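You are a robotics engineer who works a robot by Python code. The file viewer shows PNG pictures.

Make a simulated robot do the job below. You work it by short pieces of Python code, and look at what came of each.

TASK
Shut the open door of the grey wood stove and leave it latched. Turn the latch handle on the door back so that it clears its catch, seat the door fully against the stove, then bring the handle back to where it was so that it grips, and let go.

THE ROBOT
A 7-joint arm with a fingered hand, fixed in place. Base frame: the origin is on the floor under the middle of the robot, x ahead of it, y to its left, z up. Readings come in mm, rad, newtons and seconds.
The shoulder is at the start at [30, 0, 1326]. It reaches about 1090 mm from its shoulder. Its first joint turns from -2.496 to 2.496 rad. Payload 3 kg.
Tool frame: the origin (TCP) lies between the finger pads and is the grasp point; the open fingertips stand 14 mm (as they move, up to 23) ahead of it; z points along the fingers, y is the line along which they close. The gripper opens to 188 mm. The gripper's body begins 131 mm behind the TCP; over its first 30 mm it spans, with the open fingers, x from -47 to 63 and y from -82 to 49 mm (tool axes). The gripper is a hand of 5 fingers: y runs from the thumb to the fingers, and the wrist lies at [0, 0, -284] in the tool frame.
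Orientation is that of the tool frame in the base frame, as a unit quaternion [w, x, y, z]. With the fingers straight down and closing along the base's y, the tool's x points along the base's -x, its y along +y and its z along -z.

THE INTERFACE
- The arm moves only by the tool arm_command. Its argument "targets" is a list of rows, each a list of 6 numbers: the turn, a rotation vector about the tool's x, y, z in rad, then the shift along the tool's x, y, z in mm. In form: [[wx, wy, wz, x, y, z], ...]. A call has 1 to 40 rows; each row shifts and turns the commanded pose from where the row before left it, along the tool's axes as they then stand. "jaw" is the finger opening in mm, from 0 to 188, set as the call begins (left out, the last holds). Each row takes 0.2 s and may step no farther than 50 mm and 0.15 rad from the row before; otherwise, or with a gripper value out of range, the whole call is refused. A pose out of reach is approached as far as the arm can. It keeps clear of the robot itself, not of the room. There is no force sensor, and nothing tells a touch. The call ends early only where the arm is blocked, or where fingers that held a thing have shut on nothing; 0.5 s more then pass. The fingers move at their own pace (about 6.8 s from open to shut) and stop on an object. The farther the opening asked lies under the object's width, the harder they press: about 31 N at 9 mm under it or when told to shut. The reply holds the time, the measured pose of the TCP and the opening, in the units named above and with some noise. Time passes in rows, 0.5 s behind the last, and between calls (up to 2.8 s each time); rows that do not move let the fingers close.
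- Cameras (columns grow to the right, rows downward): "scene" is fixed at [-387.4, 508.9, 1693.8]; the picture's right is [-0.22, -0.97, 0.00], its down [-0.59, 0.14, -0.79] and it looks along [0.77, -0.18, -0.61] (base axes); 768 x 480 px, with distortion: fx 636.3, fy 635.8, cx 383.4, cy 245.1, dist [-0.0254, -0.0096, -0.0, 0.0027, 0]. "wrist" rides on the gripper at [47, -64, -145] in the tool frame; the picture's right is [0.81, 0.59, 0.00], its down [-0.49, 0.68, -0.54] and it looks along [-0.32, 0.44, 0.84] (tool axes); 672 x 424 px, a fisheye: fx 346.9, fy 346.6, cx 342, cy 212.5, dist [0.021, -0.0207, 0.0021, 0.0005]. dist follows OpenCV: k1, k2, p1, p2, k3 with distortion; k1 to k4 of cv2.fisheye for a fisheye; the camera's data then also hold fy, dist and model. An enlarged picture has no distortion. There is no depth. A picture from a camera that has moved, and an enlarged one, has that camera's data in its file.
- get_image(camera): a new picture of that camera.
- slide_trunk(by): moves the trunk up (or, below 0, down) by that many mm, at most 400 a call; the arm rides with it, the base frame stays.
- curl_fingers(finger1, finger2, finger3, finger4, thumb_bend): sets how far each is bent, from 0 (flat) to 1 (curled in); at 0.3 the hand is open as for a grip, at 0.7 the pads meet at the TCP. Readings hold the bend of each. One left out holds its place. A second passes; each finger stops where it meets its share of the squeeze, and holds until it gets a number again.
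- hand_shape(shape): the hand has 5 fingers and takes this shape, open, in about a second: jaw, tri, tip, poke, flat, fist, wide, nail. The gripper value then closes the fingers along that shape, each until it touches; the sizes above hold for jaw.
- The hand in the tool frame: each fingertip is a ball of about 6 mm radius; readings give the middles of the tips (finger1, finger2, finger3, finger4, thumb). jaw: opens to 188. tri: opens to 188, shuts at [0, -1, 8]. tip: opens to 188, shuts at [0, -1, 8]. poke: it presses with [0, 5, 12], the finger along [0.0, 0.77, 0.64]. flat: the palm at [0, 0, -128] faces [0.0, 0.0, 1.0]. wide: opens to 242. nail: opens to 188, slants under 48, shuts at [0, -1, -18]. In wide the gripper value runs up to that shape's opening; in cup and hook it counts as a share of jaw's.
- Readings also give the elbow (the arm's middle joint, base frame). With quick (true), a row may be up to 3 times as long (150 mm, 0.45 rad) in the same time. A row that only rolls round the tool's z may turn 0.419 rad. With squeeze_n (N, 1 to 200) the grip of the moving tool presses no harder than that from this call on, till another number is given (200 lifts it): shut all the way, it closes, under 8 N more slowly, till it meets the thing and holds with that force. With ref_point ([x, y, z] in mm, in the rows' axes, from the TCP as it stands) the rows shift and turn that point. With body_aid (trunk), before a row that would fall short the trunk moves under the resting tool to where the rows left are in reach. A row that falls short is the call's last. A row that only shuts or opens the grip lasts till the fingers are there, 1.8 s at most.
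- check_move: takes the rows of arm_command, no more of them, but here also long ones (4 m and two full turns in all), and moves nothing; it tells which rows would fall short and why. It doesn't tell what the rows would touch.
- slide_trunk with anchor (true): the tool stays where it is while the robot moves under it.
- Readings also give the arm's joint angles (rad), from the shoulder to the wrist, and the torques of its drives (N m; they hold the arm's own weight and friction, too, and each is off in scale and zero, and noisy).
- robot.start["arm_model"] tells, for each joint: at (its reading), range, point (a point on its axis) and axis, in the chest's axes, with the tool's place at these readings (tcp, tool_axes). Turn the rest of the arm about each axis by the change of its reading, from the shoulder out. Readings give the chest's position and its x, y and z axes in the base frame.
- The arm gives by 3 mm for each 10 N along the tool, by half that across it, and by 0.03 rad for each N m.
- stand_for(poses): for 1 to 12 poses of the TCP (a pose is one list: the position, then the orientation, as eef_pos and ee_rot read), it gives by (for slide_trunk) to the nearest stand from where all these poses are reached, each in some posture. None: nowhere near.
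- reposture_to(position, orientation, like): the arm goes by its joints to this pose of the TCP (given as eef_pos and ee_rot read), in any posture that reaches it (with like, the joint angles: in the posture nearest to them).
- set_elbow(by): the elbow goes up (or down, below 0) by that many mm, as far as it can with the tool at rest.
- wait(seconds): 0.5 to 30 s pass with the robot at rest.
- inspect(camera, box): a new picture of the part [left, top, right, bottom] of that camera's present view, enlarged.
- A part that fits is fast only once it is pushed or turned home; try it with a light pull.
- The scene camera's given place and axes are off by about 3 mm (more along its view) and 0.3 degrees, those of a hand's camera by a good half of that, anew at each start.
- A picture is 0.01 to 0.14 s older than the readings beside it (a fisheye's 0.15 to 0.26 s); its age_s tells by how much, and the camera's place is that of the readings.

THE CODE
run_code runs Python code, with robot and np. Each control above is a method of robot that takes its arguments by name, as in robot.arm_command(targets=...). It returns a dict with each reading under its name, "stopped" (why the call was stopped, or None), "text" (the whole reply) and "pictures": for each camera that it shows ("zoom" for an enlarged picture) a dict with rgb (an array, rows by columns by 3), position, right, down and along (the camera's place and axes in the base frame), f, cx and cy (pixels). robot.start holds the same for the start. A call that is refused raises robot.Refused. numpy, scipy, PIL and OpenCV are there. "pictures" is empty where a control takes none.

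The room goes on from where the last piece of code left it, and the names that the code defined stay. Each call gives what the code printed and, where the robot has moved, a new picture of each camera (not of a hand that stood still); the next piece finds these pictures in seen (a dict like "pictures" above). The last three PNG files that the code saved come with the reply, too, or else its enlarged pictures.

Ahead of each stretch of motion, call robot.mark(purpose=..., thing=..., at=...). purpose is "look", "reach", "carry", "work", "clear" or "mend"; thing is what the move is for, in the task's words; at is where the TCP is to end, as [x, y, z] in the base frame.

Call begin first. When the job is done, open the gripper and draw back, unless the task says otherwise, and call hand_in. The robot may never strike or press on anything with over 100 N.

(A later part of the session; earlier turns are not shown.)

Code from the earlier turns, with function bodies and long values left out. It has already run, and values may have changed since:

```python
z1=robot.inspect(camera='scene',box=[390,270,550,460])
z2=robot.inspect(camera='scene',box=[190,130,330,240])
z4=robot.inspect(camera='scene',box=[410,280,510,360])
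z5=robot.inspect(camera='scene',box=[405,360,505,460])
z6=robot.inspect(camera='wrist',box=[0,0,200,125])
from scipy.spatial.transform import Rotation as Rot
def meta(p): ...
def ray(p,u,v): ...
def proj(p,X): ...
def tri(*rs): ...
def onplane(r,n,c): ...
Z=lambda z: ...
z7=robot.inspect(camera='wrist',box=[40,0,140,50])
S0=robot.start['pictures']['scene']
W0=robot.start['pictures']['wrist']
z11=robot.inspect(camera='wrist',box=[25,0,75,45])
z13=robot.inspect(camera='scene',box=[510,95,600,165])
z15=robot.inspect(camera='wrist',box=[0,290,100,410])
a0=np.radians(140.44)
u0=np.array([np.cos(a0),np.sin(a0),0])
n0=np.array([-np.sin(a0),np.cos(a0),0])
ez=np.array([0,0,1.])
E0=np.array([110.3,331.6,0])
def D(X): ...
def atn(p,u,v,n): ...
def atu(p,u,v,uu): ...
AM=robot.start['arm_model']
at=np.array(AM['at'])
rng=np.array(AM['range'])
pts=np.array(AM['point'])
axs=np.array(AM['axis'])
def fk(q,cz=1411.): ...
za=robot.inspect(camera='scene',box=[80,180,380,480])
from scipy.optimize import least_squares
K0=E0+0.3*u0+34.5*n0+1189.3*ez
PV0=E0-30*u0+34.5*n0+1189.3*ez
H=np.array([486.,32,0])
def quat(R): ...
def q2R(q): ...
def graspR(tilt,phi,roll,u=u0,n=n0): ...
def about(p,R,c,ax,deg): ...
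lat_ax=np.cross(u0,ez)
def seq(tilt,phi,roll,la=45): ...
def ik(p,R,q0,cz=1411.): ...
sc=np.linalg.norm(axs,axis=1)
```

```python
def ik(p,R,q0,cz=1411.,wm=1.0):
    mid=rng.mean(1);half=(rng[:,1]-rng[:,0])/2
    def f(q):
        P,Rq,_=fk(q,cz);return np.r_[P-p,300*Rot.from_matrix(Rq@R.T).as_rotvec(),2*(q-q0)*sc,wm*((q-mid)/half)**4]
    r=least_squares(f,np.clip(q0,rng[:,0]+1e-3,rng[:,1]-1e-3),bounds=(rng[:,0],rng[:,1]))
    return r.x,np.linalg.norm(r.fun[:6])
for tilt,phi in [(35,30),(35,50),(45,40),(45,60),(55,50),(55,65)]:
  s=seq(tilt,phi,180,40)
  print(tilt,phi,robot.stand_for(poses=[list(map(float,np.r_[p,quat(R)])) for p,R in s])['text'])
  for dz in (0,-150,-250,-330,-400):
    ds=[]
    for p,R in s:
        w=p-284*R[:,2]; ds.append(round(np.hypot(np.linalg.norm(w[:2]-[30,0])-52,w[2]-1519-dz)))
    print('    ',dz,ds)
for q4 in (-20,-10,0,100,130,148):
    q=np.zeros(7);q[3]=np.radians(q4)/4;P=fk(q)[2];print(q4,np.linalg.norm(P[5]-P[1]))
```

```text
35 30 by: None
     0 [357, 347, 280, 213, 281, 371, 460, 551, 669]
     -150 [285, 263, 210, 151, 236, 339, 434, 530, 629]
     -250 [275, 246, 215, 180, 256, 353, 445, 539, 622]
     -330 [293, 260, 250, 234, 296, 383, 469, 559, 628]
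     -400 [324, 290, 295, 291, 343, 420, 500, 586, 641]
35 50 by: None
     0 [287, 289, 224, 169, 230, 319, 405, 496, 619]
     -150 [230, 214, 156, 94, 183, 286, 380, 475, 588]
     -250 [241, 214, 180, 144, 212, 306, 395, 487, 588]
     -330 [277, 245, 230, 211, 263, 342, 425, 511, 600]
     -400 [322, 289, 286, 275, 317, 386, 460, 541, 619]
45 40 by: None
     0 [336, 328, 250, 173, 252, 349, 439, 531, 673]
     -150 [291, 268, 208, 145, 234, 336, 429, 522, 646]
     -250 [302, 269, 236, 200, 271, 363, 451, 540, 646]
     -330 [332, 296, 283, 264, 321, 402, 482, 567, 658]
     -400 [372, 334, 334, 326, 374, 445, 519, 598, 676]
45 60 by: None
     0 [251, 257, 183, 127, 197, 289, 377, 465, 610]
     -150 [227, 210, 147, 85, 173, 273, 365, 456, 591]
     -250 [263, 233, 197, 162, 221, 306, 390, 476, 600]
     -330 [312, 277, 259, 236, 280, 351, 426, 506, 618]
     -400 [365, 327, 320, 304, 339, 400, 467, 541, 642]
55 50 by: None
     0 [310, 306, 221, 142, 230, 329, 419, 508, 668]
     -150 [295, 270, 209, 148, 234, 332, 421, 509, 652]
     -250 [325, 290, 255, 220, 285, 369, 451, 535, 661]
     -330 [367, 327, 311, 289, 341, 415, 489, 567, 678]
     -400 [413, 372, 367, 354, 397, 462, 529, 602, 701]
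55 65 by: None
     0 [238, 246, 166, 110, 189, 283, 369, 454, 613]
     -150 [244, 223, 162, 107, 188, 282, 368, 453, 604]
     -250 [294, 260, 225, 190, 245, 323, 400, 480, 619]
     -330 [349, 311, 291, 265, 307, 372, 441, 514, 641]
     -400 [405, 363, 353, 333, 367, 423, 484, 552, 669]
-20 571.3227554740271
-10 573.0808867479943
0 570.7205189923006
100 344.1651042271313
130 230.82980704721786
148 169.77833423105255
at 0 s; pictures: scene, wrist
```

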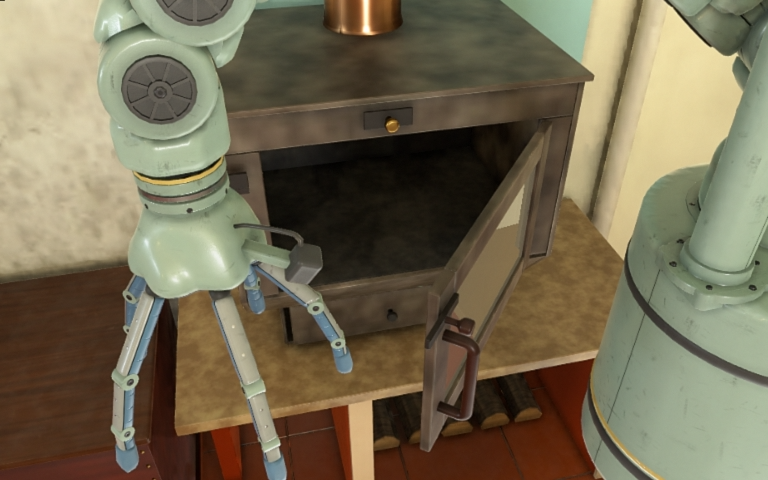

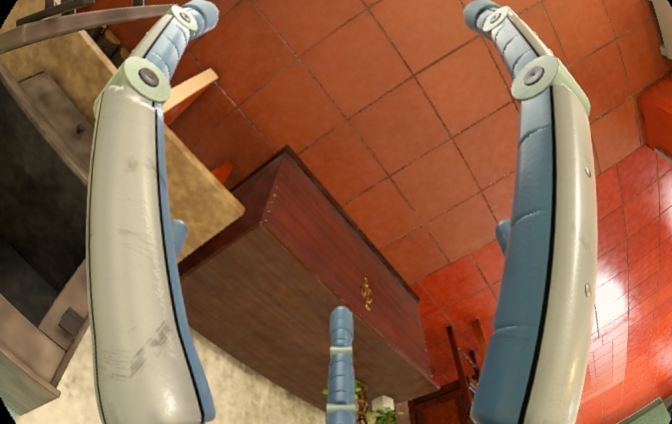

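```python
p_s=np.array(robot.start['eef_pos']);R_s=q2R(robot.start['ee_rot'])
for px in [(428,135),(523,203),(558,260),(568,297)]:
    print('thumb',R_s.T@(onplane(ray(Z(za),*px),[1,0,0],p_s[0]-6)-p_s))
def handR(b,e,roll,u=u0,n=n0):
    b,e=np.radians([b,e])
    z=-(np.cos(e)*(np.cos(b)*n+np.sin(b)*u)+np.sin(e)*ez)
    y=-ez-(-ez@z)*z;y/=np.linalg.norm(y);x=np.cross(y,z)
    return np.stack([x,y,z],1)@Rot.from_euler('z',roll,degrees=True).as_matrix()
def rows_of(poses,p,R):
    out=[]
    for p2,R2 in poses:
        out.append([float(v) for v in np.r_[Rot.from_matrix(R.T@R2).as_rotvec(),R.T@(p2-p)]]);p,R=p2,R2
    return out
Rg=handR(26,16,-36);pg=K0-11*Rg[:,2];ppre=pg-75*Rg[:,2]
print('pre',ppre,'wrist',pg-284*Rg[:,2],'rot',np.degrees(Rot.from_matrix(R_s.T@Rg).magnitude()))
def ease(s): return s*s*(3-2*s)*0.6+0.4*s
N=27
rv=Rot.from_matrix(R_s.T@Rg).as_rotvec()
c1=p_s+np.array([-50,-90,20]);c2=ppre-70*Rg[:,2]+np.array([0,60,20])
path=[]
for i in range(1,N+1):
    s=ease(i/N);path.append(((1-s)**3*p_s+3*s*(1-s)**2*c1+3*s*s*(1-s)*c2+s**3*ppre,R_s@Rot.from_rotvec(rv*s).as_matrix()))
q=at.copy()
for p,R in path[::2]:
    q,e=ik(p,R,q);w=p-284*R[:,2];print(p.round(),np.round(np.degrees(q*sc)),round(e,1),'wrist',w.round(),round(np.linalg.norm(w[:2])))
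qg=q
print('joint-space')
for s in np.linspace(0,1,9):
    P,R,J=fk(at+(qg-at)*s);print(P.round(),R[:,2],J[5].round())
rows=rows_of(path,p_s,R_s)
print(np.linalg.norm(np.array(rows)[:,:3],axis=1).max())
print(robot.check_move(targets=rows)['text'])
```

```text
thumb [   6.262  -35.514 -130.891]
thumb [  6.159 -76.503 -79.415]
thumb [  6.07  -92.336 -34.829]
thumb [  6.009 -96.587  -4.712]
pre [  12.835  270.99  1213.005] wrist [-170.067  187.868 1270.613] rot 156.53322398529392
[ -11.  551. 1269.] [-69.  52. -37.  39.  21.  84.   4.] 0.0 wrist [ -16.  557. 1553.] 557
[ -17.  537. 1272.] [-71.  53. -36.  37.  17.  90.   2.] 0.0 wrist [ -38.  560. 1554.] 561
[ -25.  518. 1273.] [-75.  54. -36.  35.  14.  95.  -2.] 0.0 wrist [ -69.  559. 1551.] 563
[ -32.  493. 1274.] [-79.  56. -37.  35.   9. 100.  -8.] 0.0 wrist [-106.  552. 1542.] 562
[ -37.  464. 1273.] [-83.  56. -39.  37.   5. 103. -14.] 0.0 wrist [-146.  535. 1525.] 554
[ -40.  432. 1270.] [-87.  57. -42.  42.   2. 104. -20.] 0.0 wrist [-187.  506. 1501.] 540
[ -40.  400. 1264.] [-92.  58. -46.  49.  -1. 102. -27.] 0.0 wrist [-224.  466. 1470.] 517
[ -37.  368. 1258.] [-97.  59. -50.  57.  -3.  99. -32.] 0.0 wrist [-253.  417. 1435.] 488
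[ -31.  339. 1249.] [-103.   62.  -54.   66.   -5.   94.  -37.] 0.0 wrist [-271.  362. 1400.] 452
[ -23.  315. 1241.] [-109.   65.  -56.   74.   -7.   89.  -40.] 0.0 wrist [-277.  307. 1367.] 413
[ -13.  297. 1232.] [-115.   70.  -58.   82.   -9.   83.  -42.] 0.0 wrist [-273.  255. 1339.] 374
[  -3.  283. 1224.] [-120.   75.  -59.   89.  -12.   77.  -43.] 0.0 wrist [-262.  212. 1317.] 337
[   6.  275. 1218.] [-124.   79.  -60.   94.  -14.   72.  -42.] 0.0 wrist [-248.  179. 1301.] 306
[  13.  271. 1213.] [-127.   83.  -60.   98.  -17.   68.  -41.] 0.0 wrist [-236.  158. 1291.] 284
joint-space
[  -9.  555. 1270.] [-0.    -0.001 -1.   ] [  -9.  556. 1554.]
[ -41.  492. 1217.] [ 0.12  -0.135 -0.984] [ -75.  531. 1496.]
[ -55.  427. 1179.] [ 0.273 -0.225 -0.935] [-132.  491. 1445.]
[ -54.  366. 1157.] [ 0.443 -0.259 -0.858] [-179.  440. 1400.]
[ -40.  317. 1148.] [ 0.611 -0.229 -0.758] [-214.  382. 1363.]
[ -21.  283. 1152.] [ 0.755 -0.136 -0.642] [-235.  322. 1334.]
[  -1.  265. 1166.] [ 0.856  0.01  -0.517] [-244.  262. 1313.]
[  12.  262. 1188.] [ 0.899  0.195 -0.392] [-244.  207. 1299.]
[  13.  271. 1213.] [ 0.875  0.398 -0.276] [-236.  158. 1291.]
0.13150007049519302
would fall short: row 11, 12, 13, 14, 15, 16, 17, 18, 19, 20, 21, 22, 23, 24, 25, 26, 27 (row 11: the arm would meet the robot's body; short by 10.0 mm and 0.087 rad; the last pose is in reach with the trunk moved by -350.0 mm; with body_aid the robot looks for a place from which the rows are in reach)
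fingertips at the last pose, as now bent (base frame): [[64.0, 230.0, 1290.0], [51.0, 184.0, 1183.0], [-6.0, 263.0, 1116.0], [-28.0, 357.0, 1182.0], [15.0, 337.0, 1290.0]]
at 0 s; pictures: scene, wrist
```

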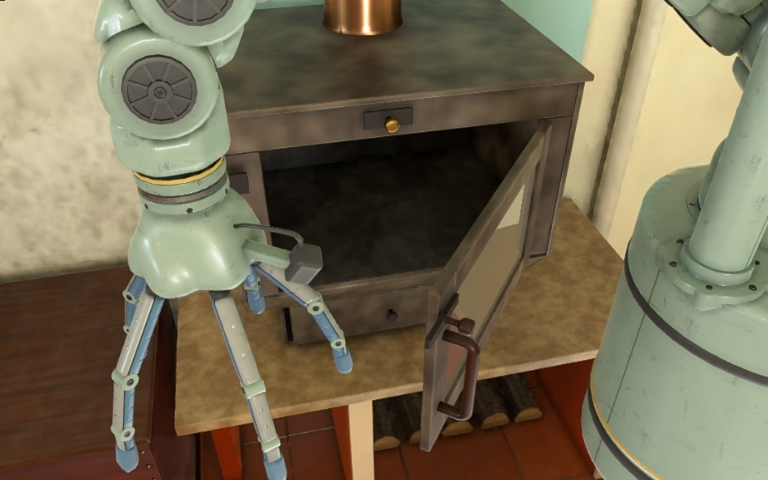

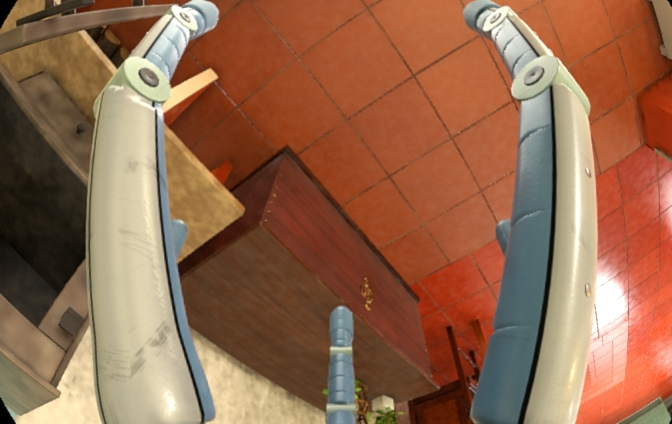

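```python
def chk(poses,p=None,R=None):
    p=p_s if p is None else p;R=R_s if R is None else R
    r=robot.check_move(targets=rows_of(poses,p,R));return r['text'].split('\n')[0]
print(robot.check_move(targets=rows[:10]))
print('down toward trunk',chk([(p_s+[0,-20*i,0],R_s) for i in range(1,20)]))
print('down to -x',chk([(p_s+[-15*i,-15*i,0],R_s) for i in range(1,20)]))
for i in (8,10,11,12,14,17,20,23,26):
    p,R=path[i];print(i,p.round(),robot.stand_for(poses=[list(map(float,np.r_[p,quat(R)]))])['text'],chk([path[i]]))
```

```text
{'stopped': None, 'text': 'every row is in reach\nfingertips at the last pose, as now bent (base frame): [[-85.0, 360.0, 1266.0], [-122.0, 460.0, 1216.0], [-39.0, 542.0, 1235.0], [48.0, 492.0, 1297.0], [19.0, 380.0, 1316.0]]', 'every row is in reach': '', 'fingertips at the last pose, as now bent (base frame)': [[-85.0, 360.0, 1266.0], [-122.0, 460.0, 1216.0], [-39.0, 542.0, 1235.0], [48.0, 492.0, 1297.0], [19.0, 380.0, 1316.0]], 'pictures': {}}
down toward trunk would fall short: row 3, 4, 5, 6, 7, 8, 9, 10, 11, 12, 13, 14, 15, 16, 17, 18, 19 (row 3: the arm would meet the robot's body; short by 20.0 mm and 0.0 rad; no clear posture reaches the last pose from here; with body_aid the robot looks for a place from which the rows are in reach)
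down to -x would fall short: row 4, 5, 6, 7, 8, 9, 10, 11, 12, 13, 14, 15, 16, 17, 18, 19 (row 4: the arm would meet the robot's body; short by 20.0 mm and 0.0 rad; another posture of the arm reaches the last pose; with body_aid the robot looks for a place from which the rows are in reach)
8 [ -37.  464. 1273.] by: 0.0 every row is in reach
10 [ -40.  432. 1270.] by: None would fall short: row 1 (row 1: the arm would meet the robot's body; short by 4.0 mm and 0.035 rad; the last pose is in reach with the trunk moved by 50.0 mm; with body_aid the robot looks for a place from which the rows are in reach)
11 [ -40.  416. 1267.] by: 0.0 would fall short: row 1 (row 1: the arm would meet the robot's body; short by 14.0 mm and 0.122 rad; another posture of the arm reaches the last pose; with body_aid the robot looks for a place from which the rows are in reach)
12 [ -40.  400. 1264.] by: 0.0 would fall short: row 1 (row 1: the arm would meet the robot's body; short by 24.0 mm and 0.192 rad; another posture of the arm reaches the last pose; with body_aid the robot looks for a place from which the rows are in reach)
14 [ -37.  368. 1258.] by: None would fall short: row 1 (row 1: the arm would meet the robot's body; short by 43.0 mm and 0.349 rad; the last pose is in reach with the trunk moved by -50.0 mm; with body_aid the robot looks for a place from which the rows are in reach)
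17 [ -27.  327. 1245.] by: None would fall short: row 1 (row 1: the arm would meet the robot's body; short by 76.0 mm and 0.628 rad; no clear posture reaches the last pose from here; with body_aid the robot looks for a place from which the rows are in reach)
20 [ -13.  297. 1232.] by: None would fall short: row 1 (row 1: the arm would meet the robot's body; short by 101.0 mm and 0.89 rad; no clear posture reaches the last pose from here; with body_aid the robot looks for a place from which the rows are in reach)
23 [   2.  279. 1221.] by: -300.0 would fall short: row 1 (row 1: the arm would meet the robot's body; short by 119.0 mm and 1.082 rad; the last pose is in reach with the trunk moved by -250.0 mm; with body_aid the robot looks for a place from which the rows are in reach)
26 [  13.  271. 1213.] by: -400.0 would fall short: row 1 (row 1: the arm would meet the robot's body; short by 130.0 mm and 1.222 rad; the last pose is in reach with the trunk moved by -350.0 mm; with body_aid the robot looks for a place from which the rows are in reach)
at 0 s; pictures: scene, wrist
```

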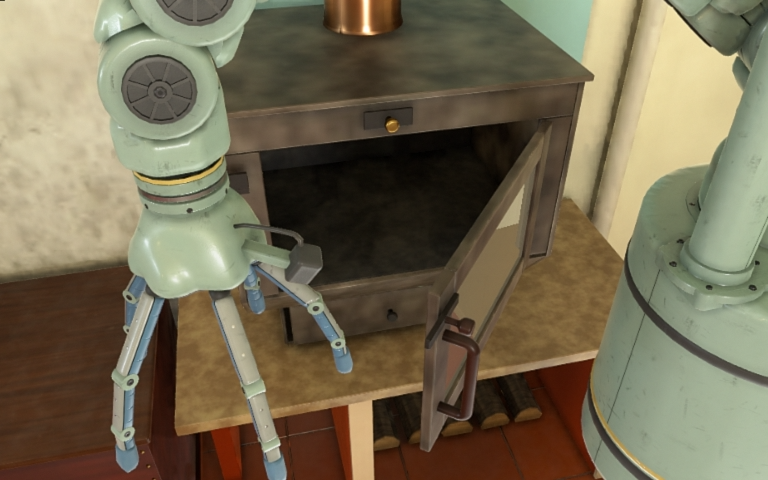

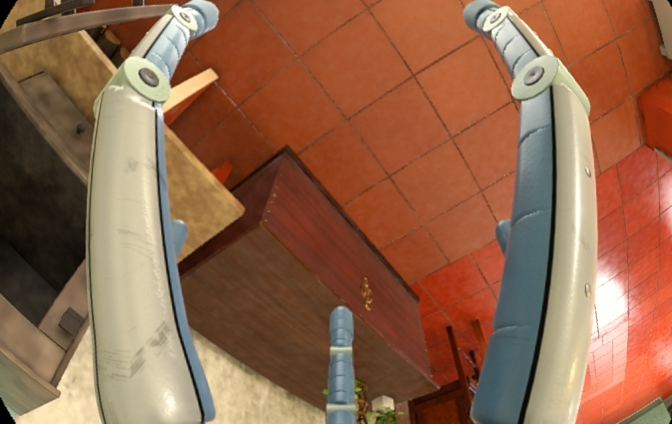

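```python
import re,time
def first(poses):
    t=chk(poses)
    m=re.search(r'\(row (\d+): ([^;]*);',t)
    return (int(m.group(1)),m.group(2)) if m else (None,t)
def line(a,b,n): return [a+(b-a)*i/n for i in range(1,n+1)]
t0=time.time()
for z in (900,1000,1100,1200,1268,1350,1450,1550,1650):
    a=np.array([-8,555. if z<1450 else 500,z]);
    P=[a]+[a+[0,-10*i,0] for i in range(1,39)]
    k,why=first([(p,R_s) for p in P])
    if k:
        q,e=ik(P[k-1],R_s,at);print(z,P[k-1],why,np.round(np.degrees(q*sc)))
    else: print(z,why)
for ang in (0,30,60,120,140):
    r=555;c=np.array([30,0,1268.])
    P=[c+r*np.array([np.cos(a),np.sin(a),0]) for a in np.radians(np.linspace(94,ang,8))]
    d=np.array([np.cos(np.radians(ang)),np.sin(np.radians(ang)),0])
    P+= [P[-1]-10*i*d for i in range(1,32)]
    k,why=first([(p,R_s) for p in P])
    print(ang,k,P[k-1] if k else None,why)
print(time.time()-t0)
```

```text
900 [ -8. 275. 900.] the arm would meet the robot's body [-83. 104.  -9.  84.  16.  -8. -13.]
1000 [  -8.  395. 1000.] the arm would meet the robot's body [-59.  80. -58.  68.  19.  28.  10.]
1100 [  -8.  465. 1100.] the arm would meet the robot's body [-63.  63. -52.  64.  30.  47.   1.]
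1200 [  -8.  515. 1200.] the arm would meet the robot's body [-66.  53. -44.  56.  28.  65.   1.]
1268 [  -8.  505. 1268.] the arm would meet the robot's body [-69.  43. -39.  62.  30.  70.  -3.]
1350 [  -8.  485. 1350.] the arm would meet the robot's body [-72.  32. -33.  66.  29.  79.  -5.]
1450 [  -8  490 1450] the arm would meet the robot's body [-72.  26. -28.  52.  25.  99.  -1.]
1550 [  -8  500 1550] the arm would meet the robot's body [-87.  28.  -6.  33.   6. 117.   2.]
1650 [  -8  500 1650] the arm would meet the robot's body [-87.  18.  -5.  35.   6. 117.   2.]
0 None None every row is in reach
30 None None every row is in reach
60 None None every row is in reach
120 11 [-232.5    454.663 1268.   ] the arm would meet the robot's body
140 8 [-395.155  356.747 1268.   ] the arm would meet the robot's body
29.66490888595581
at 0 s; pictures: scene, wrist
```

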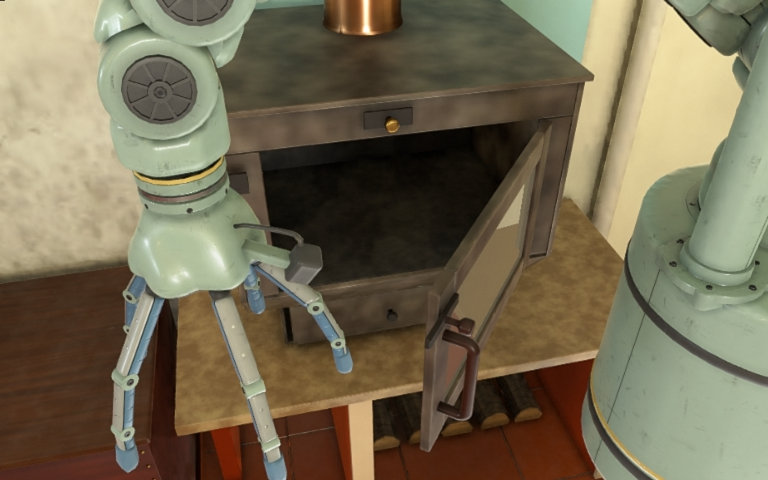

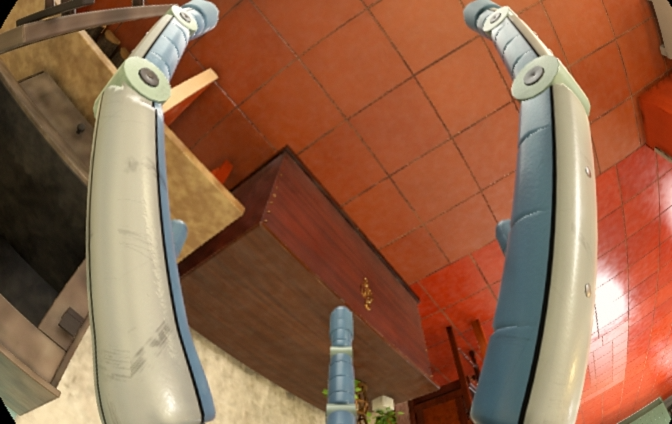

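```python
def pol(r,a,z=1268.): return np.array([30+r*np.cos(np.radians(a)),r*np.sin(np.radians(a)),z])
def rep(name,P,R=None):
    k,why=first([(p,R_s) for p in P] if R is None else list(zip(P,R)))
    if k:
        p=P[k-1];print(name,k,p.round(),'r',round(np.hypot(p[0]-30,p[1])),'ang',round(np.degrees(np.arctan2(p[1],p[0]-30))),why)
    else: print(name,why)
for ang in (-90,-120,75,85):
    rep(ang,[pol(555,a) for a in np.linspace(94,ang,12)]+[pol(555-10*i,ang) for i in range(1,28)])
for r in (300,350,400,450,500):
    rep(('r',r),[pol(555,a) for a in np.linspace(94,50,4)]+[pol(r,50)]+[pol(r,a) for a in range(53,140,3)])
zc=robot.inspect(camera='wrist',box=[400,0,672,200])
zd=robot.inspect(camera='wrist',box=[500,250,672,424])
ze=robot.inspect(camera='scene',box=[600,0,768,150])
```

```text
-90 15 [  30. -525. 1268.] r 525 ang -90 joint 1, 7 at its end (1 is at the shoulder)
-120 11 [ -72. -546. 1268.] r 555 ang -101 joint 1, 7 at its end (1 is at the shoulder)
75 every row is in reach
85 17 [  74.  503. 1268.] r 505 ang 85 the arm would meet the robot's body
('r', 300) 19 [  20.  300. 1268.] r 300 ang 92 the arm would meet the robot's body
('r', 350) 16 [  73.  347. 1268.] r 350 ang 83 the arm would meet the robot's body
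('r', 400) 14 [ 120.  390. 1268.] r 400 ang 77 the arm would meet the robot's body
('r', 450) 14 [ 131.  438. 1268.] r 450 ang 77 the arm would meet the robot's body
('r', 500) 17 [  65.  499. 1268.] r 500 ang 86 the arm would meet the robot's body
at 0 s; pictures: scene, wrist, 079_zoom.png, 080_zoom.png, 081_zoom.png
```

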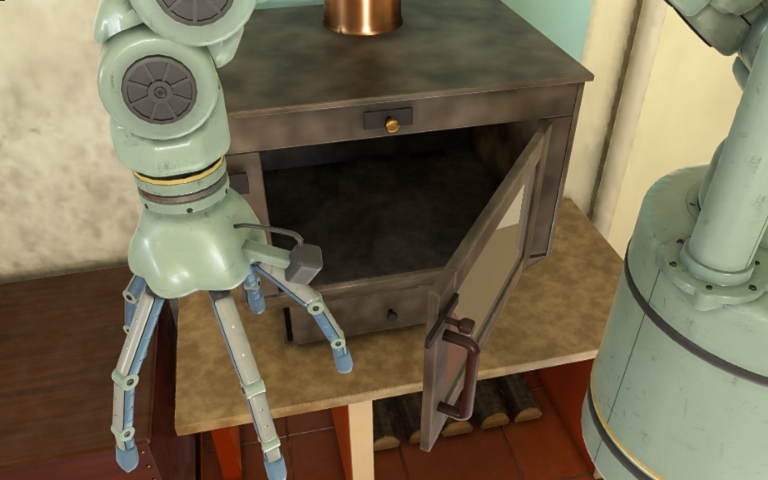

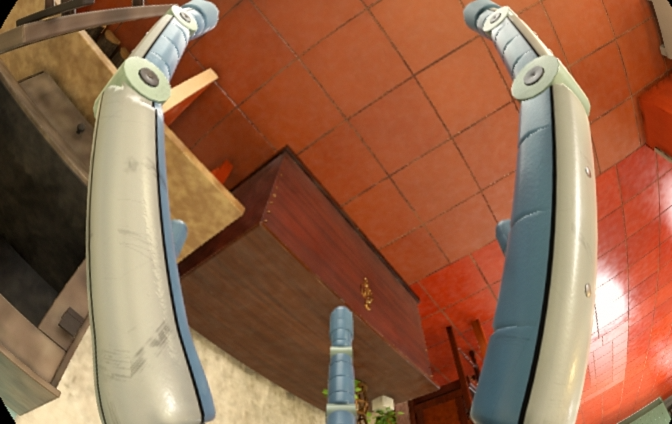

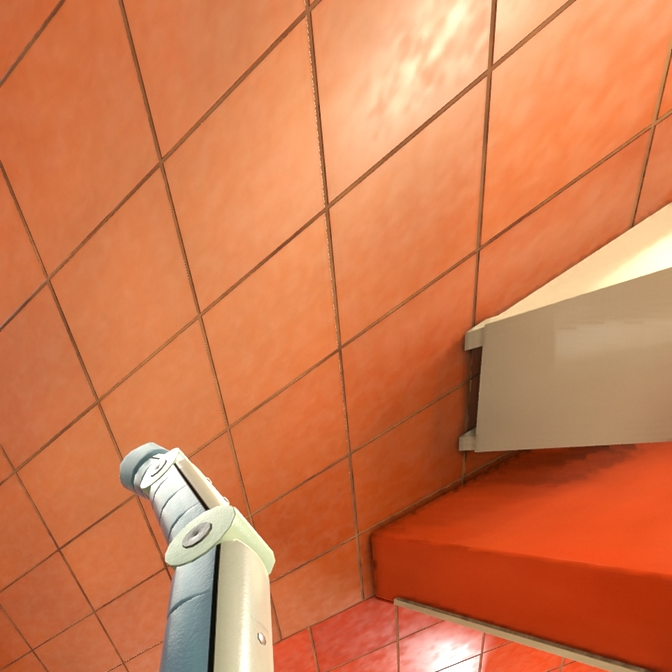

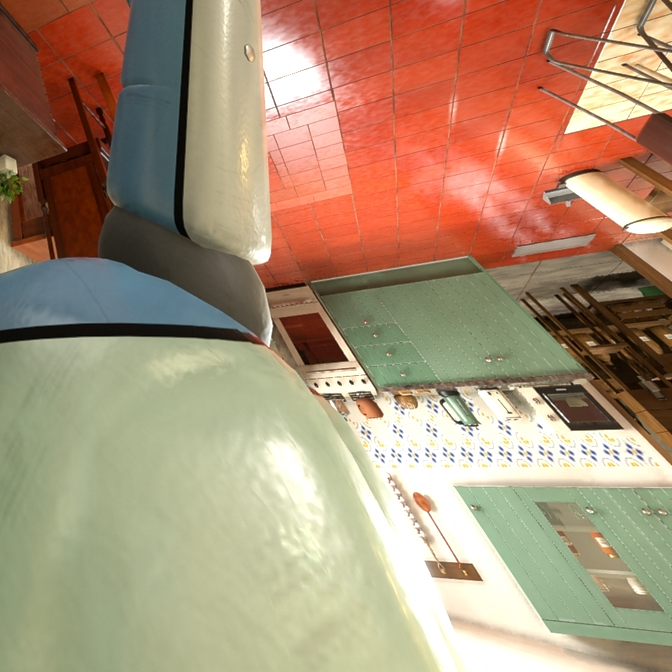

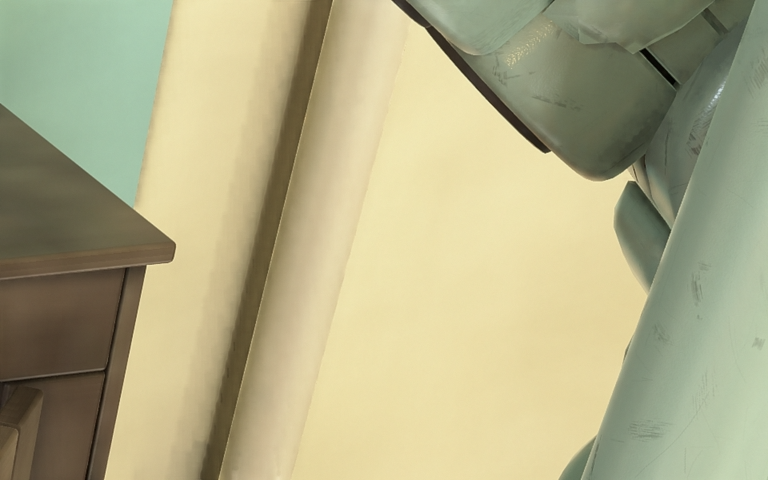

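```python
for zz in (1350,1380,1411): print('post',onplane(ray(S0,722,262),ez,zz))
print('bench corner',tri(ray(S0,176,428),ray(W0,244,208)))
def sf(s): return robot.stand_for(poses=[list(map(float,np.r_[p,quat(R)])) for p,R in s])['text']
for tilt,phi in [(55,100),(60,100),(65,100),(70,100),(60,110)]:
    s=seq(tilt,phi,180,38)
    print(tilt,phi,sf(s),[ (p-284*R[:,2]).round() for p,R in (s[1],s[3],s[-1])])
    for dz in (300,380):
        up=np.array([0,0,dz])
        Rm=R_s@Rot.from_rotvec(0.6*Rot.from_matrix(R_s.T@s[0][1]).as_rotvec()).as_matrix()
        pre=[(np.array([120,520,1280.]),R_s),(np.array([130,400,1290.]),Rm),(np.array([130,400,1290.])+up,Rm)]
        print('   ',dz,chk(pre+[(p+up,R) for p,R in s])[:170])
```

```text
post [ -37.608  129.595 1350.   ]
post [ -68.131  162.693 1380.   ]
post [ -99.671  196.894 1411.   ]
bench corner (array([427.657, 724.869, 675.894]), [7.5, 7.5])
55 100 by: None [array([  13.,  148., 1427.]), array([ 124.,   56., 1370.]), array([ 267.,  467., 1427.])]
    300 would fall short: row 2, 3, 4, 5, 6, 7, 8, 9, 10, 11, 12 (row 2: the arm would meet the robot's body; short by 105.0 mm and 0.401 rad; another posture of the arm reaches 
    380 would fall short: row 2, 3, 4, 5, 6, 7, 8, 9, 10, 11, 12 (row 2: the arm would meet the robot's body; short by 105.0 mm and 0.401 rad; another posture of the arm reaches 
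60 100 by: None [array([  28.,  163., 1441.]), array([ 145.,   66., 1379.]), array([ 289.,  465., 1441.])]
    300 would fall short: row 2, 3, 4, 5, 6, 7, 8, 9, 10, 11, 12 (row 2: the arm would meet the robot's body; short by 104.0 mm and 0.349 rad; another posture of the arm reaches 
    380 would fall short: row 2, 3, 4, 5, 6, 7, 8, 9, 10, 11, 12 (row 2: the arm would meet the robot's body; short by 104.0 mm and 0.349 rad; the last pose is in reach with the 
65 100 by: None [array([  44.,  180., 1453.]), array([ 167.,   78., 1387.]), array([ 311.,  464., 1453.])]
    300 would fall short: row 2, 3, 4, 5, 6, 7, 8, 9, 10, 11, 12 (row 2: the arm would meet the robot's body; short by 102.0 mm and 0.297 rad; another posture of the arm reaches 
    380 would fall short: row 2, 3, 4, 5, 6, 7, 8, 9, 10, 11, 12 (row 2: the arm would meet the robot's body; short by 102.0 mm and 0.297 rad; the last pose is in reach with the 
70 100 by: None [array([  61.,  197., 1462.]), array([ 188.,   92., 1393.]), array([ 335.,  462., 1462.])]
    300 would fall short: row 2, 3, 4, 5, 6 (row 2: the arm would meet the robot's body; short by 100.0 mm and 0.244 rad; another posture of the arm reaches the last pose; with b
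    380 would fall short: row 2, 3, 4, 5, 6, 12 (row 2: the arm would meet the robot's body; short by 100.0 mm and 0.244 rad; no clear posture reaches the last pose from here; it
60 110 by: None [array([  62.,  136., 1429.]), array([ 166.,   49., 1343.]), array([ 289.,  422., 1429.])]
    300 would fall short: row 2, 3, 4, 5, 6, 7, 8, 9, 10, 11, 12 (row 2: the arm would meet the robot's body; short by 105.0 mm and 0.349 rad; another posture of the arm reaches 
    380 would fall short: row 2, 3, 4, 5, 6, 7, 8, 9, 10, 11, 12 (row 2: the arm would meet the robot's body; short by 105.0 mm and 0.349 rad; another posture of the arm reaches
at 0 s; pictures: scene, wrist
```

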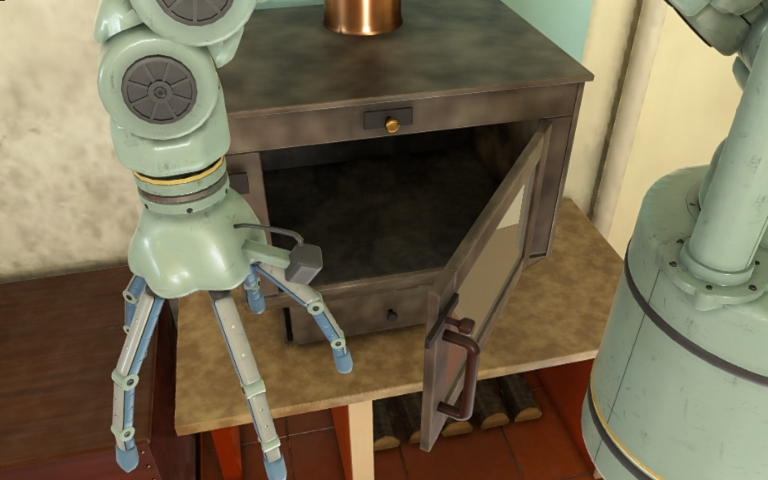

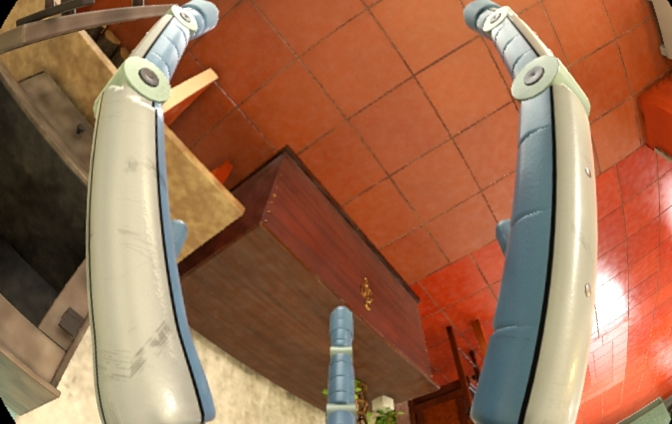

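```python
def short(t):
    m=re.match(r'would fall short: row ([\d, ]+)\(row \d+: ([^;]*); ([^;]*);',t)
    return (m.group(1),m.group(2),m.group(3)) if m else t
for tilt,phi in [(60,105),(65,100),(65,108),(70,100),(75,95)]:
    s=seq(tilt,phi,180,38)
    print(tilt,phi,[ (p-284*R[:,2]).round() for p,R in (s[1],s[3],s[-1])])
    for dz in (0,220,300,360):
        up=np.array([0,0,dz])
        R1=s[1][1]
        w1=np.array([200,330,1540.]);p1=w1+284*R1[:,2]
        Rm=R_s@Rot.from_rotvec(0.3*Rot.from_matrix(R_s.T@R1).as_rotvec()).as_matrix()
        pre=[(np.array([210,520,1270.]),Rm),(p1,R1),(p1+up,R1),(s[1][0]+[0,0,60]+up,R1)]
        print('   ',dz,short(chk(pre+[(p+up,R) for p,R in s[1:]])))
```

```text
60 105 [array([  45.,  149., 1436.]), array([ 156.,   57., 1362.]), array([ 289.,  443., 1436.])]
    0 ('4, 5, 6, 7, 8, 9, 10, 11 ', 'joint 4 at its end (1 is at the shoulder)', 'short by 159.0 mm and 0.017 rad')
    220 ('4, 5, 6, 7, 8, 9, 10 ', "the arm would meet the robot's body", 'short by 56.0 mm and 0.0 rad')
    300 ('4, 7, 8, 9, 10, 11, 12 ', "the arm would meet the robot's body", 'short by 47.0 mm and 0.0 rad')
    360 ('4 ', "the arm would meet the robot's body", 'short by 107.0 mm and 0.0 rad')
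65 100 [array([  44.,  180., 1453.]), array([ 167.,   78., 1387.]), array([ 311.,  464., 1453.])]
    0 ('4, 5, 6, 7, 8, 9, 10 ', 'joint 4 at its end (1 is at the shoulder)', 'short by 127.0 mm and 0.0 rad')
    220 ('4, 6, 7, 8, 9, 12 ', "the arm would meet the robot's body", 'short by 65.0 mm and 0.0 rad')
    300 ('4 ', "the arm would meet the robot's body", 'short by 44.0 mm and 0.0 rad')
    360 ('4 ', "the arm would meet the robot's body", 'short by 98.0 mm and 0.0 rad')
65 108 [array([  72.,  156., 1444.]), array([ 185.,   64., 1357.]), array([ 312.,  427., 1444.])]
    0 ('4, 5, 6, 7, 8, 9, 10, 11 ', 'joint 4 at its end (1 is at the shoulder)', 'short by 134.0 mm and 0.0 rad')
    220 ('5, 6, 7, 8, 9, 12 ', 'joint 4 at its end (1 is at the shoulder)', 'short by 6.0 mm and 0.0 rad')
    300 every row is in reach
    360 every row is in reach
70 100 [array([  61.,  197., 1462.]), array([ 188.,   92., 1393.]), array([ 335.,  462., 1462.])]
    0 ('4, 5, 6, 7, 8, 9, 10 ', 'joint 4 at its end (1 is at the shoulder)', 'short by 96.0 mm and 0.0 rad')
    220 ('4, 7, 8 ', "the arm would meet the robot's body", 'short by 37.0 mm and 0.0 rad')
    300 ('4 ', "the arm would meet the robot's body", 'short by 34.0 mm and 0.0 rad')
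    360 ('4, 12 ', "the arm would meet the robot's body", 'short by 82.0 mm and 0.0 rad')
75 95 [array([  59.,  231., 1473.]), array([ 194.,  118., 1416.]), array([ 359.,  486., 1473.])]
    0 ('4, 5, 6, 7, 8, 9 ', "the arm would meet the robot's body", 'short by 75.0 mm and 0.0 rad')
    220 ('4 ', "the arm would meet the robot's body", 'short by 54.0 mm and 0.0 rad')
    300 ('4, 12 ', "the arm would meet the robot's body", 'short by 21.0 mm and 0.0 rad')
    360 ('4, 12 ', "the arm would meet the robot's body", 'short by 75.0 mm and 0.0 rad')
at 0 s; pictures: scene, wrist
```

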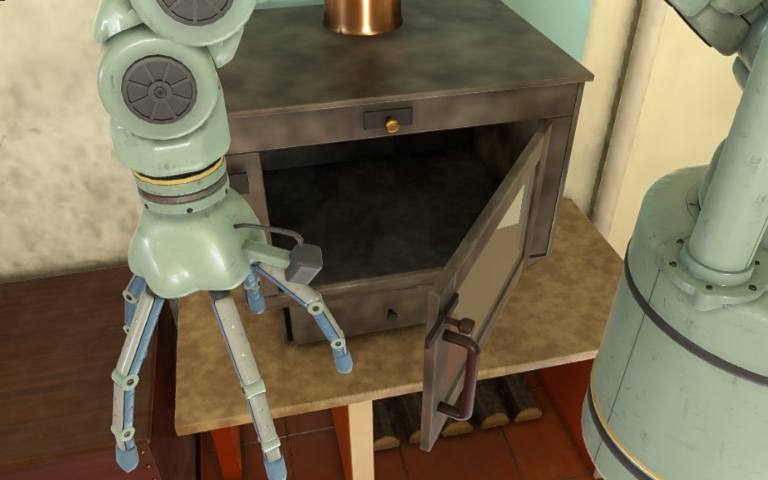

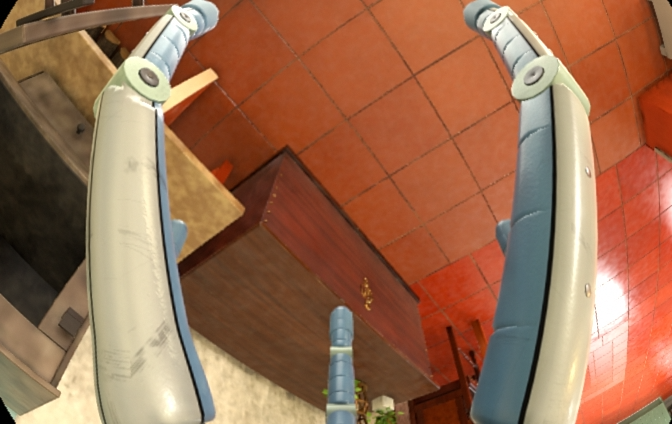

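```python
def withz(Rref,z):
    z=np.array(z,float);z/=np.linalg.norm(z);a=np.cross(Rref[:,2],z);s=np.linalg.norm(a)
    return Rot.from_rotvec(a/s*np.arctan2(s,Rref[:,2]@z)).as_matrix()@Rref
for tilt,phi in [(50,120),(55,115),(55,120),(60,112),(60,117)]:
    s=seq(tilt,phi,180,42)
    print(tilt,phi,[ (p-284*R[:,2]).round() for p,R in (s[1],s[3],s[-1])])
    for dz in (350,390,425):
        up=np.array([0,0,dz])
        R1=s[1][1]
        p1=np.array([65,400,1285.]);Rw=withz(R1,p1-np.array([190,340,1533.]))
        pre=[(p1,Rw),(p1+up,Rw),(s[1][0]-45*R1[:,2]+up,R1)]
        print('   ',dz,short(chk(pre+[(p+up,R) for p,R in s[1:]])))
```

```text
50 120 [array([  54.,   87., 1385.]), array([ 139.,   17., 1279.]), array([ 248.,  396., 1385.])]
    350 ('1, 2, 3, 4, 5, 6, 7, 8, 9, 10, 11 ', "the arm would meet the robot's body", 'short by 139.0 mm and 0.419 rad')
    390 ('1, 2, 3, 4, 5, 6, 7, 8, 9, 10, 11 ', "the arm would meet the robot's body", 'short by 139.0 mm and 0.419 rad')
    425 ('1, 2, 3, 4, 5, 6, 7, 8, 9, 10, 11 ', "the arm would meet the robot's body", 'short by 139.0 mm and 0.419 rad')
55 115 [array([  59.,  110., 1408.]), array([ 158.,   28., 1304.]), array([ 268.,  407., 1408.])]
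    350 ('1, 2, 3, 4, 5, 6, 7, 8, 9, 10, 11 ', "the arm would meet the robot's body", 'short by 139.0 mm and 0.419 rad')
    390 ('1, 2, 3, 4, 5, 6, 7, 8, 9, 10, 11 ', "the arm would meet the robot's body", 'short by 139.0 mm and 0.419 rad')
    425 ('1, 2, 3, 4, 5, 6, 7, 8, 9, 10, 11 ', "the arm would meet the robot's body", 'short by 139.0 mm and 0.419 rad')
55 120 [array([  73.,   98., 1399.]), array([ 164.,   23., 1284.]), array([ 268.,  388., 1399.])]
    350 ('1, 2, 3, 4, 5, 6, 7, 8, 9, 10, 11 ', "the arm would meet the robot's body", 'short by 140.0 mm and 0.419 rad')
    390 ('1, 2, 3, 4, 5, 6, 7, 8, 9, 10, 11 ', "the arm would meet the robot's body", 'short by 140.0 mm and 0.419 rad')
    425 ('1, 2, 3, 4, 5, 6, 7, 8, 9, 10, 11 ', "the arm would meet the robot's body", 'short by 140.0 mm and 0.419 rad')
60 112 [array([  68.,  131., 1426.]), array([ 177.,   40., 1322.]), array([ 289.,  414., 1426.])]
    350 ('1, 2, 3, 4, 5, 6, 7, 8, 9, 10, 11 ', "the arm would meet the robot's body", 'short by 139.0 mm and 0.419 rad')
    390 ('1, 2, 3, 4, 5, 6, 7, 8, 9, 10, 11 ', "the arm would meet the robot's body", 'short by 139.0 mm and 0.419 rad')
    425 ('1, 2, 3, 4, 5, 6, 7, 8, 9, 10, 11 ', "the arm would meet the robot's body", 'short by 139.0 mm and 0.419 rad')
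60 117 [array([  84.,  118., 1417.]), array([ 184.,   35., 1301.]), array([ 290.,  394., 1417.])]
    350 ('1, 2, 3, 4, 5, 6, 7, 8, 9, 10, 11 ', "the arm would meet the robot's body", 'short by 140.0 mm and 0.436 rad')
    390 ('1, 2, 3, 4, 5, 6, 7, 8, 9, 10, 11 ', "the arm would meet the robot's body", 'short by 140.0 mm and 0.436 rad')
    425 ('1, 2, 3, 4, 5, 6, 7, 8, 9, 10, 11 ', "the arm would meet the robot's body", 'short by 140.0 mm and 0.436 rad')
at 0 s; pictures: scene, wrist
```

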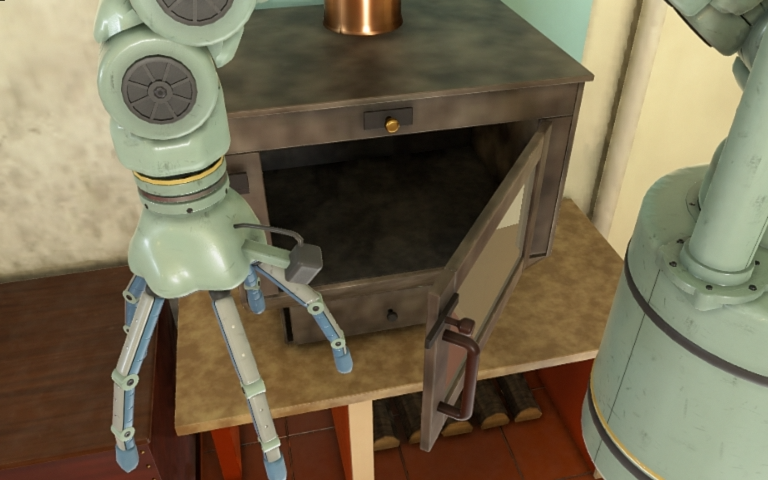

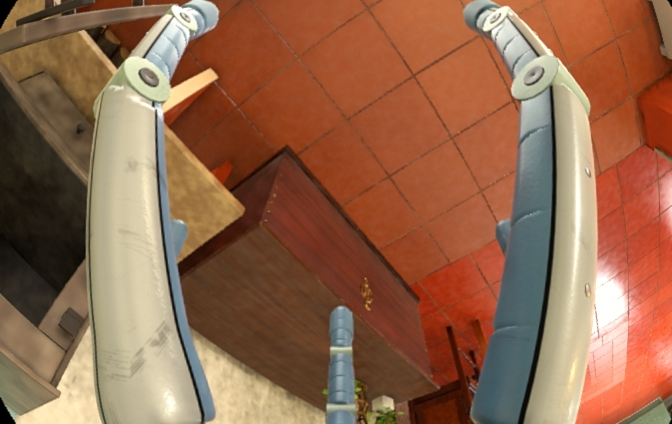

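```python
def bez(P,s):
    P=[np.array(p,float) for p in P]
    while len(P)>1: P=[(1-s)*a+s*b for a,b in zip(P[:-1],P[1:])]
    return P[0]
def slerp(A,B,s): return A@Rot.from_rotvec(s*Rot.from_matrix(A.T@B).as_rotvec()).as_matrix()
def legA(R1,N,e=ease):
    w0=p_s-284*R_s[:,2];out=[]
    for i in range(1,N+1):
        s=e(i/N)
        w=bez([w0,[150,550,1548],[240,450,1540],[205,310,1535]],s)
        aim=bez([p_s,[110,500,1275],[115,385,1277]],s)
        R=withz(slerp(R_s,R1,s),aim-w);out.append((w+284*R[:,2],R))
    return out
for tilt,phi in [(50,120),(55,115),(55,120),(60,112),(60,117)]:
    s=seq(tilt,phi,180,42)
    print(tilt,phi,[ (p-284*R[:,2]).round() for p,R in (s[1],s[3],s[-1])])
    for dz in (360,400):
        up=np.array([0,0,dz])
        R1=s[1][1]
        pre=legA(R1,7,lambda s:s)
        pre+=[(pre[-1][0]+up,pre[-1][1]),(s[1][0]-45*R1[:,2]+up,R1)]
        print('   ',dz,short(chk(pre+[(p+up,R) for p,R in s[1:]])))
```

```text
50 120 [array([  54.,   87., 1385.]), array([ 139.,   17., 1279.]), array([ 248.,  396., 1385.])]
    360 ('8, 9, 11, 12, 13, 14, 15, 16, 17 ', 'joint 6 at its end (1 is at the shoulder)', 'short by 18.0 mm and 0.0 rad')
    400 ('8, 9, 12, 13, 14, 15, 16 ', 'joint 6 at its end (1 is at the shoulder)', 'short by 59.0 mm and 0.0 rad')
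55 115 [array([  59.,  110., 1408.]), array([ 158.,   28., 1304.]), array([ 268.,  407., 1408.])]
    360 ('8, 9, 12, 13, 14, 15, 16, 17 ', 'joint 6 at its end (1 is at the shoulder)', 'short by 18.0 mm and 0.0 rad')
    400 ('8, 9 ', 'joint 6 at its end (1 is at the shoulder)', 'short by 59.0 mm and 0.0 rad')
55 120 [array([  73.,   98., 1399.]), array([ 164.,   23., 1284.]), array([ 268.,  388., 1399.])]
    360 ('8, 12, 13, 14, 15, 16, 17 ', 'joint 6 at its end (1 is at the shoulder)', 'short by 18.0 mm and 0.0 rad')
    400 ('8, 9, 12, 13, 14, 15, 16 ', 'joint 6 at its end (1 is at the shoulder)', 'short by 60.0 mm and 0.0 rad')
60 112 [array([  68.,  131., 1426.]), array([ 177.,   40., 1322.]), array([ 289.,  414., 1426.])]
    360 ('8, 17 ', 'joint 6 at its end (1 is at the shoulder)', 'short by 19.0 mm and 0.0 rad')
    400 ('8, 9 ', 'joint 6 at its end (1 is at the shoulder)', 'short by 60.0 mm and 0.0 rad')
60 117 [array([  84.,  118., 1417.]), array([ 184.,   35., 1301.]), array([ 290.,  394., 1417.])]
    360 ('8, 12, 13, 14, 15, 16, 17 ', 'joint 6 at its end (1 is at the shoulder)', 'short by 18.0 mm and 0.0 rad')
    400 ('8 ', 'joint 6 at its end (1 is at the shoulder)', 'short by 60.0 mm and 0.0 rad')
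at 0 s; pictures: scene, wrist
```

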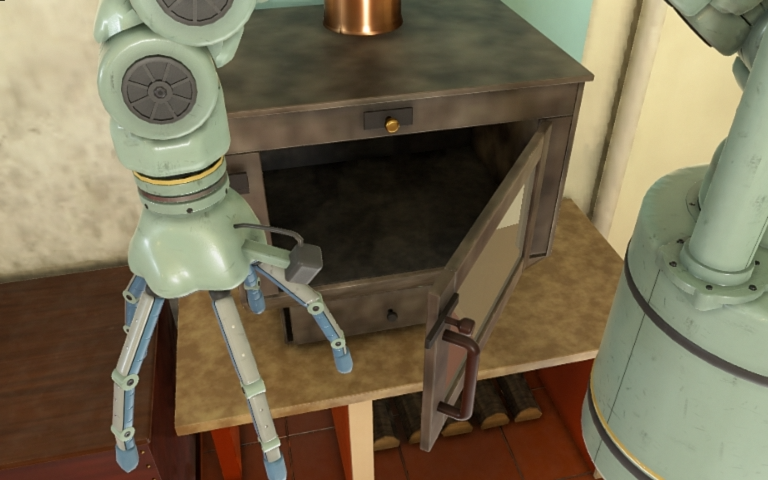

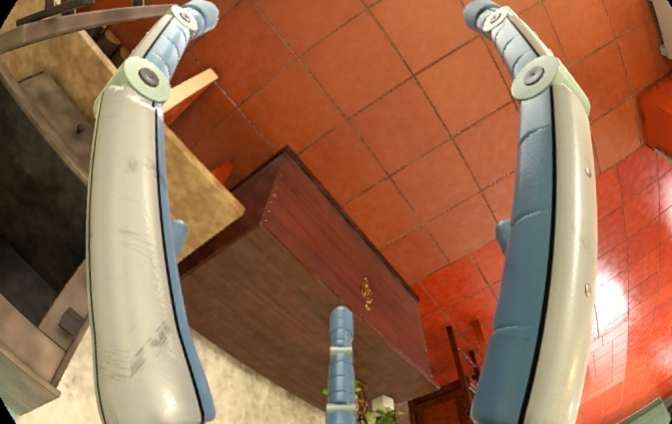

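```python
def legA(R1,N,e=ease):
    w0=p_s-284*R_s[:,2];out=[]
    for i in range(1,N+1):
        s=e(i/N)
        w=bez([w0,[170,550,1548],[250,420,1535],[190,250,1505]],s)
        aim=bez([p_s,[120,500,1285],[110,355,1255]],s)
        R=withz(slerp(R_s,R1,s),aim-w);out.append((w+284*R[:,2],R))
    return out
for tilt,phi in [(60,110),(62,110),(65,110),(62,113)]:
    s=seq(tilt,phi,180,40)
    print(tilt,phi,[ (p-284*R[:,2]).round() for p,R in (s[1],s[3],s[-1])])
    for dz in (340,360,380):
        up=np.array([0,0,dz])
        R1=s[1][1]
        pre=legA(R1,8,lambda s:s)
        pre+=[(pre[-1][0]+up,pre[-1][1]),(s[1][0]-40*R1[:,2]+up,R1)]
        print('   ',dz,short(chk(pre+[(p+up,R) for p,R in s[1:]])))
s=seq(62,110,180,40);up=np.array([0,0,360]);R1=s[1][1]
pre=legA(R1,8,lambda s:s);pre+=[(pre[-1][0]+up*k,pre[-1][1]) for k in (.33,.66,1)]+[(s[1][0]-40*R1[:,2]+up,R1)]
q=at.copy()
for p,R in pre+[(p+up,R) for p,R in s[1:]]:
    q,e=ik(p,R,q);print(p.round(),np.round(np.degrees(q*sc)),round(e,1),'elbow',fk(q)[2][3].round())
```

```text
60 110 [array([  62.,  136., 1429.]), array([ 170.,   46., 1337.]), array([ 289.,  422., 1429.])]
    340 ('18 ', "the arm would meet the robot's body", 'short by 3.0 mm and 0.105 rad')
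    360 every row is in reach
    380 every row is in reach
62 110 [array([  69.,  142., 1434.]), array([ 179.,   50., 1339.]), array([ 298.,  421., 1434.])]
    340 every row is in reach
    360 every row is in reach
    380 every row is in reach
65 110 [array([  79.,  151., 1441.]), array([ 193.,   57., 1342.]), array([ 312.,  419., 1441.])]
    340 every row is in reach
    360 every row is in reach
    380 every row is in reach
62 113 [array([  78.,  134., 1429.]), array([ 184.,   46., 1327.]), array([ 299.,  408., 1429.])]
    340 ('18 ', "the arm would meet the robot's body", 'short by 2.0 mm and 0.07 rad')
    360 every row is in reach
    380 every row is in reach
[  21.  540. 1268.] [-63.  51. -34.  46.  28.  81.  -5.] 0.0 elbow [  50.  361. 1666.]
[  46.  522. 1270.] [-59.  49. -32.  54.  33.  78. -15.] 0.0 elbow [  84.  354. 1678.]
[  68.  501. 1271.] [-55.  47. -29.  63.  37.  74. -26.] 0.0 elbow [ 111.  344. 1691.]
[  85.  478. 1271.] [-53.  45. -25.  75.  40.  68. -38.] 0.0 elbow [ 135.  331. 1706.]
[  97.  451. 1269.] [-51.  43. -20.  88.  43.  60. -52.] 0.0 elbow [ 160.  315. 1720.]
[ 106.  422. 1266.] [-50.  43. -10. 102.  45.  47. -68.] 0.0 elbow [ 196.  293. 1730.]
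[ 110.  390. 1260.] [-53.  45.  14. 117.  39.  26. -82.] 0.1 elbow [ 260.  248. 1718.]
[ 110.  355. 1254.] [-55.  47.  40. 128.  19.   4. -83.] 0.0 elbow [ 311.  182. 1675.]
[ 110.  355. 1373.] [-51.  20.  16. 124.  24.  34. -63.] 0.0 elbow [ 205.  148. 1817.]
[ 110.  355. 1491.] [-50.   1.   6. 106.  22.  69. -46.] 0.0 elbow [ 110.   86. 1865.]
[ 110.  355. 1614.] [-50.  -6.   4.  79.  24. 100. -33.] 0.0 elbow [  77.   62. 1871.]
[  85.  277. 1592.] [-50. -36.  -2. 109.  20.  79. -33.] 0.0 elbow [ -58.  -62. 1836.]
[  87.  299. 1558.] [-53. -31.  -4. 116.  23.  67. -35.] 0.0 elbow [ -46.  -38. 1847.]
[  91.  296. 1567.] [-34. -28.  27. 126.  18.  59. -42.] 0.0 elbow [  41.  -96. 1833.]
[  97.  291. 1574.] [-17. -15.  56. 136.  12.  52. -49.] 0.0 elbow [ 126. -149. 1774.]
[ 159.  367. 1574.] [-34.  -7.  50. 131.  17.  29. -45.] 0.0 elbow [ 183.  -85. 1791.]
[ 243.  432. 1574.] [-45.   1.  45. 121.  22.  15. -41.] 0.0 elbow [ 215.  -17. 1799.]
[ 331.  473. 1574.] [-49.   9.  38. 108.  29.  11. -38.] 0.0 elbow [ 229.   39. 1803.]
[ 430.  496. 1574.] [-47.  18.  27.  95.  39.  10. -35.] 0.0 elbow [ 238.   96. 1806.]
[ 430.  509. 1558.] [-49.  29. -10.  39.  -4.  80.  22.] 0.1 elbow [ 165.  246. 1789.]
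at 0 s; pictures: scene, wrist
```

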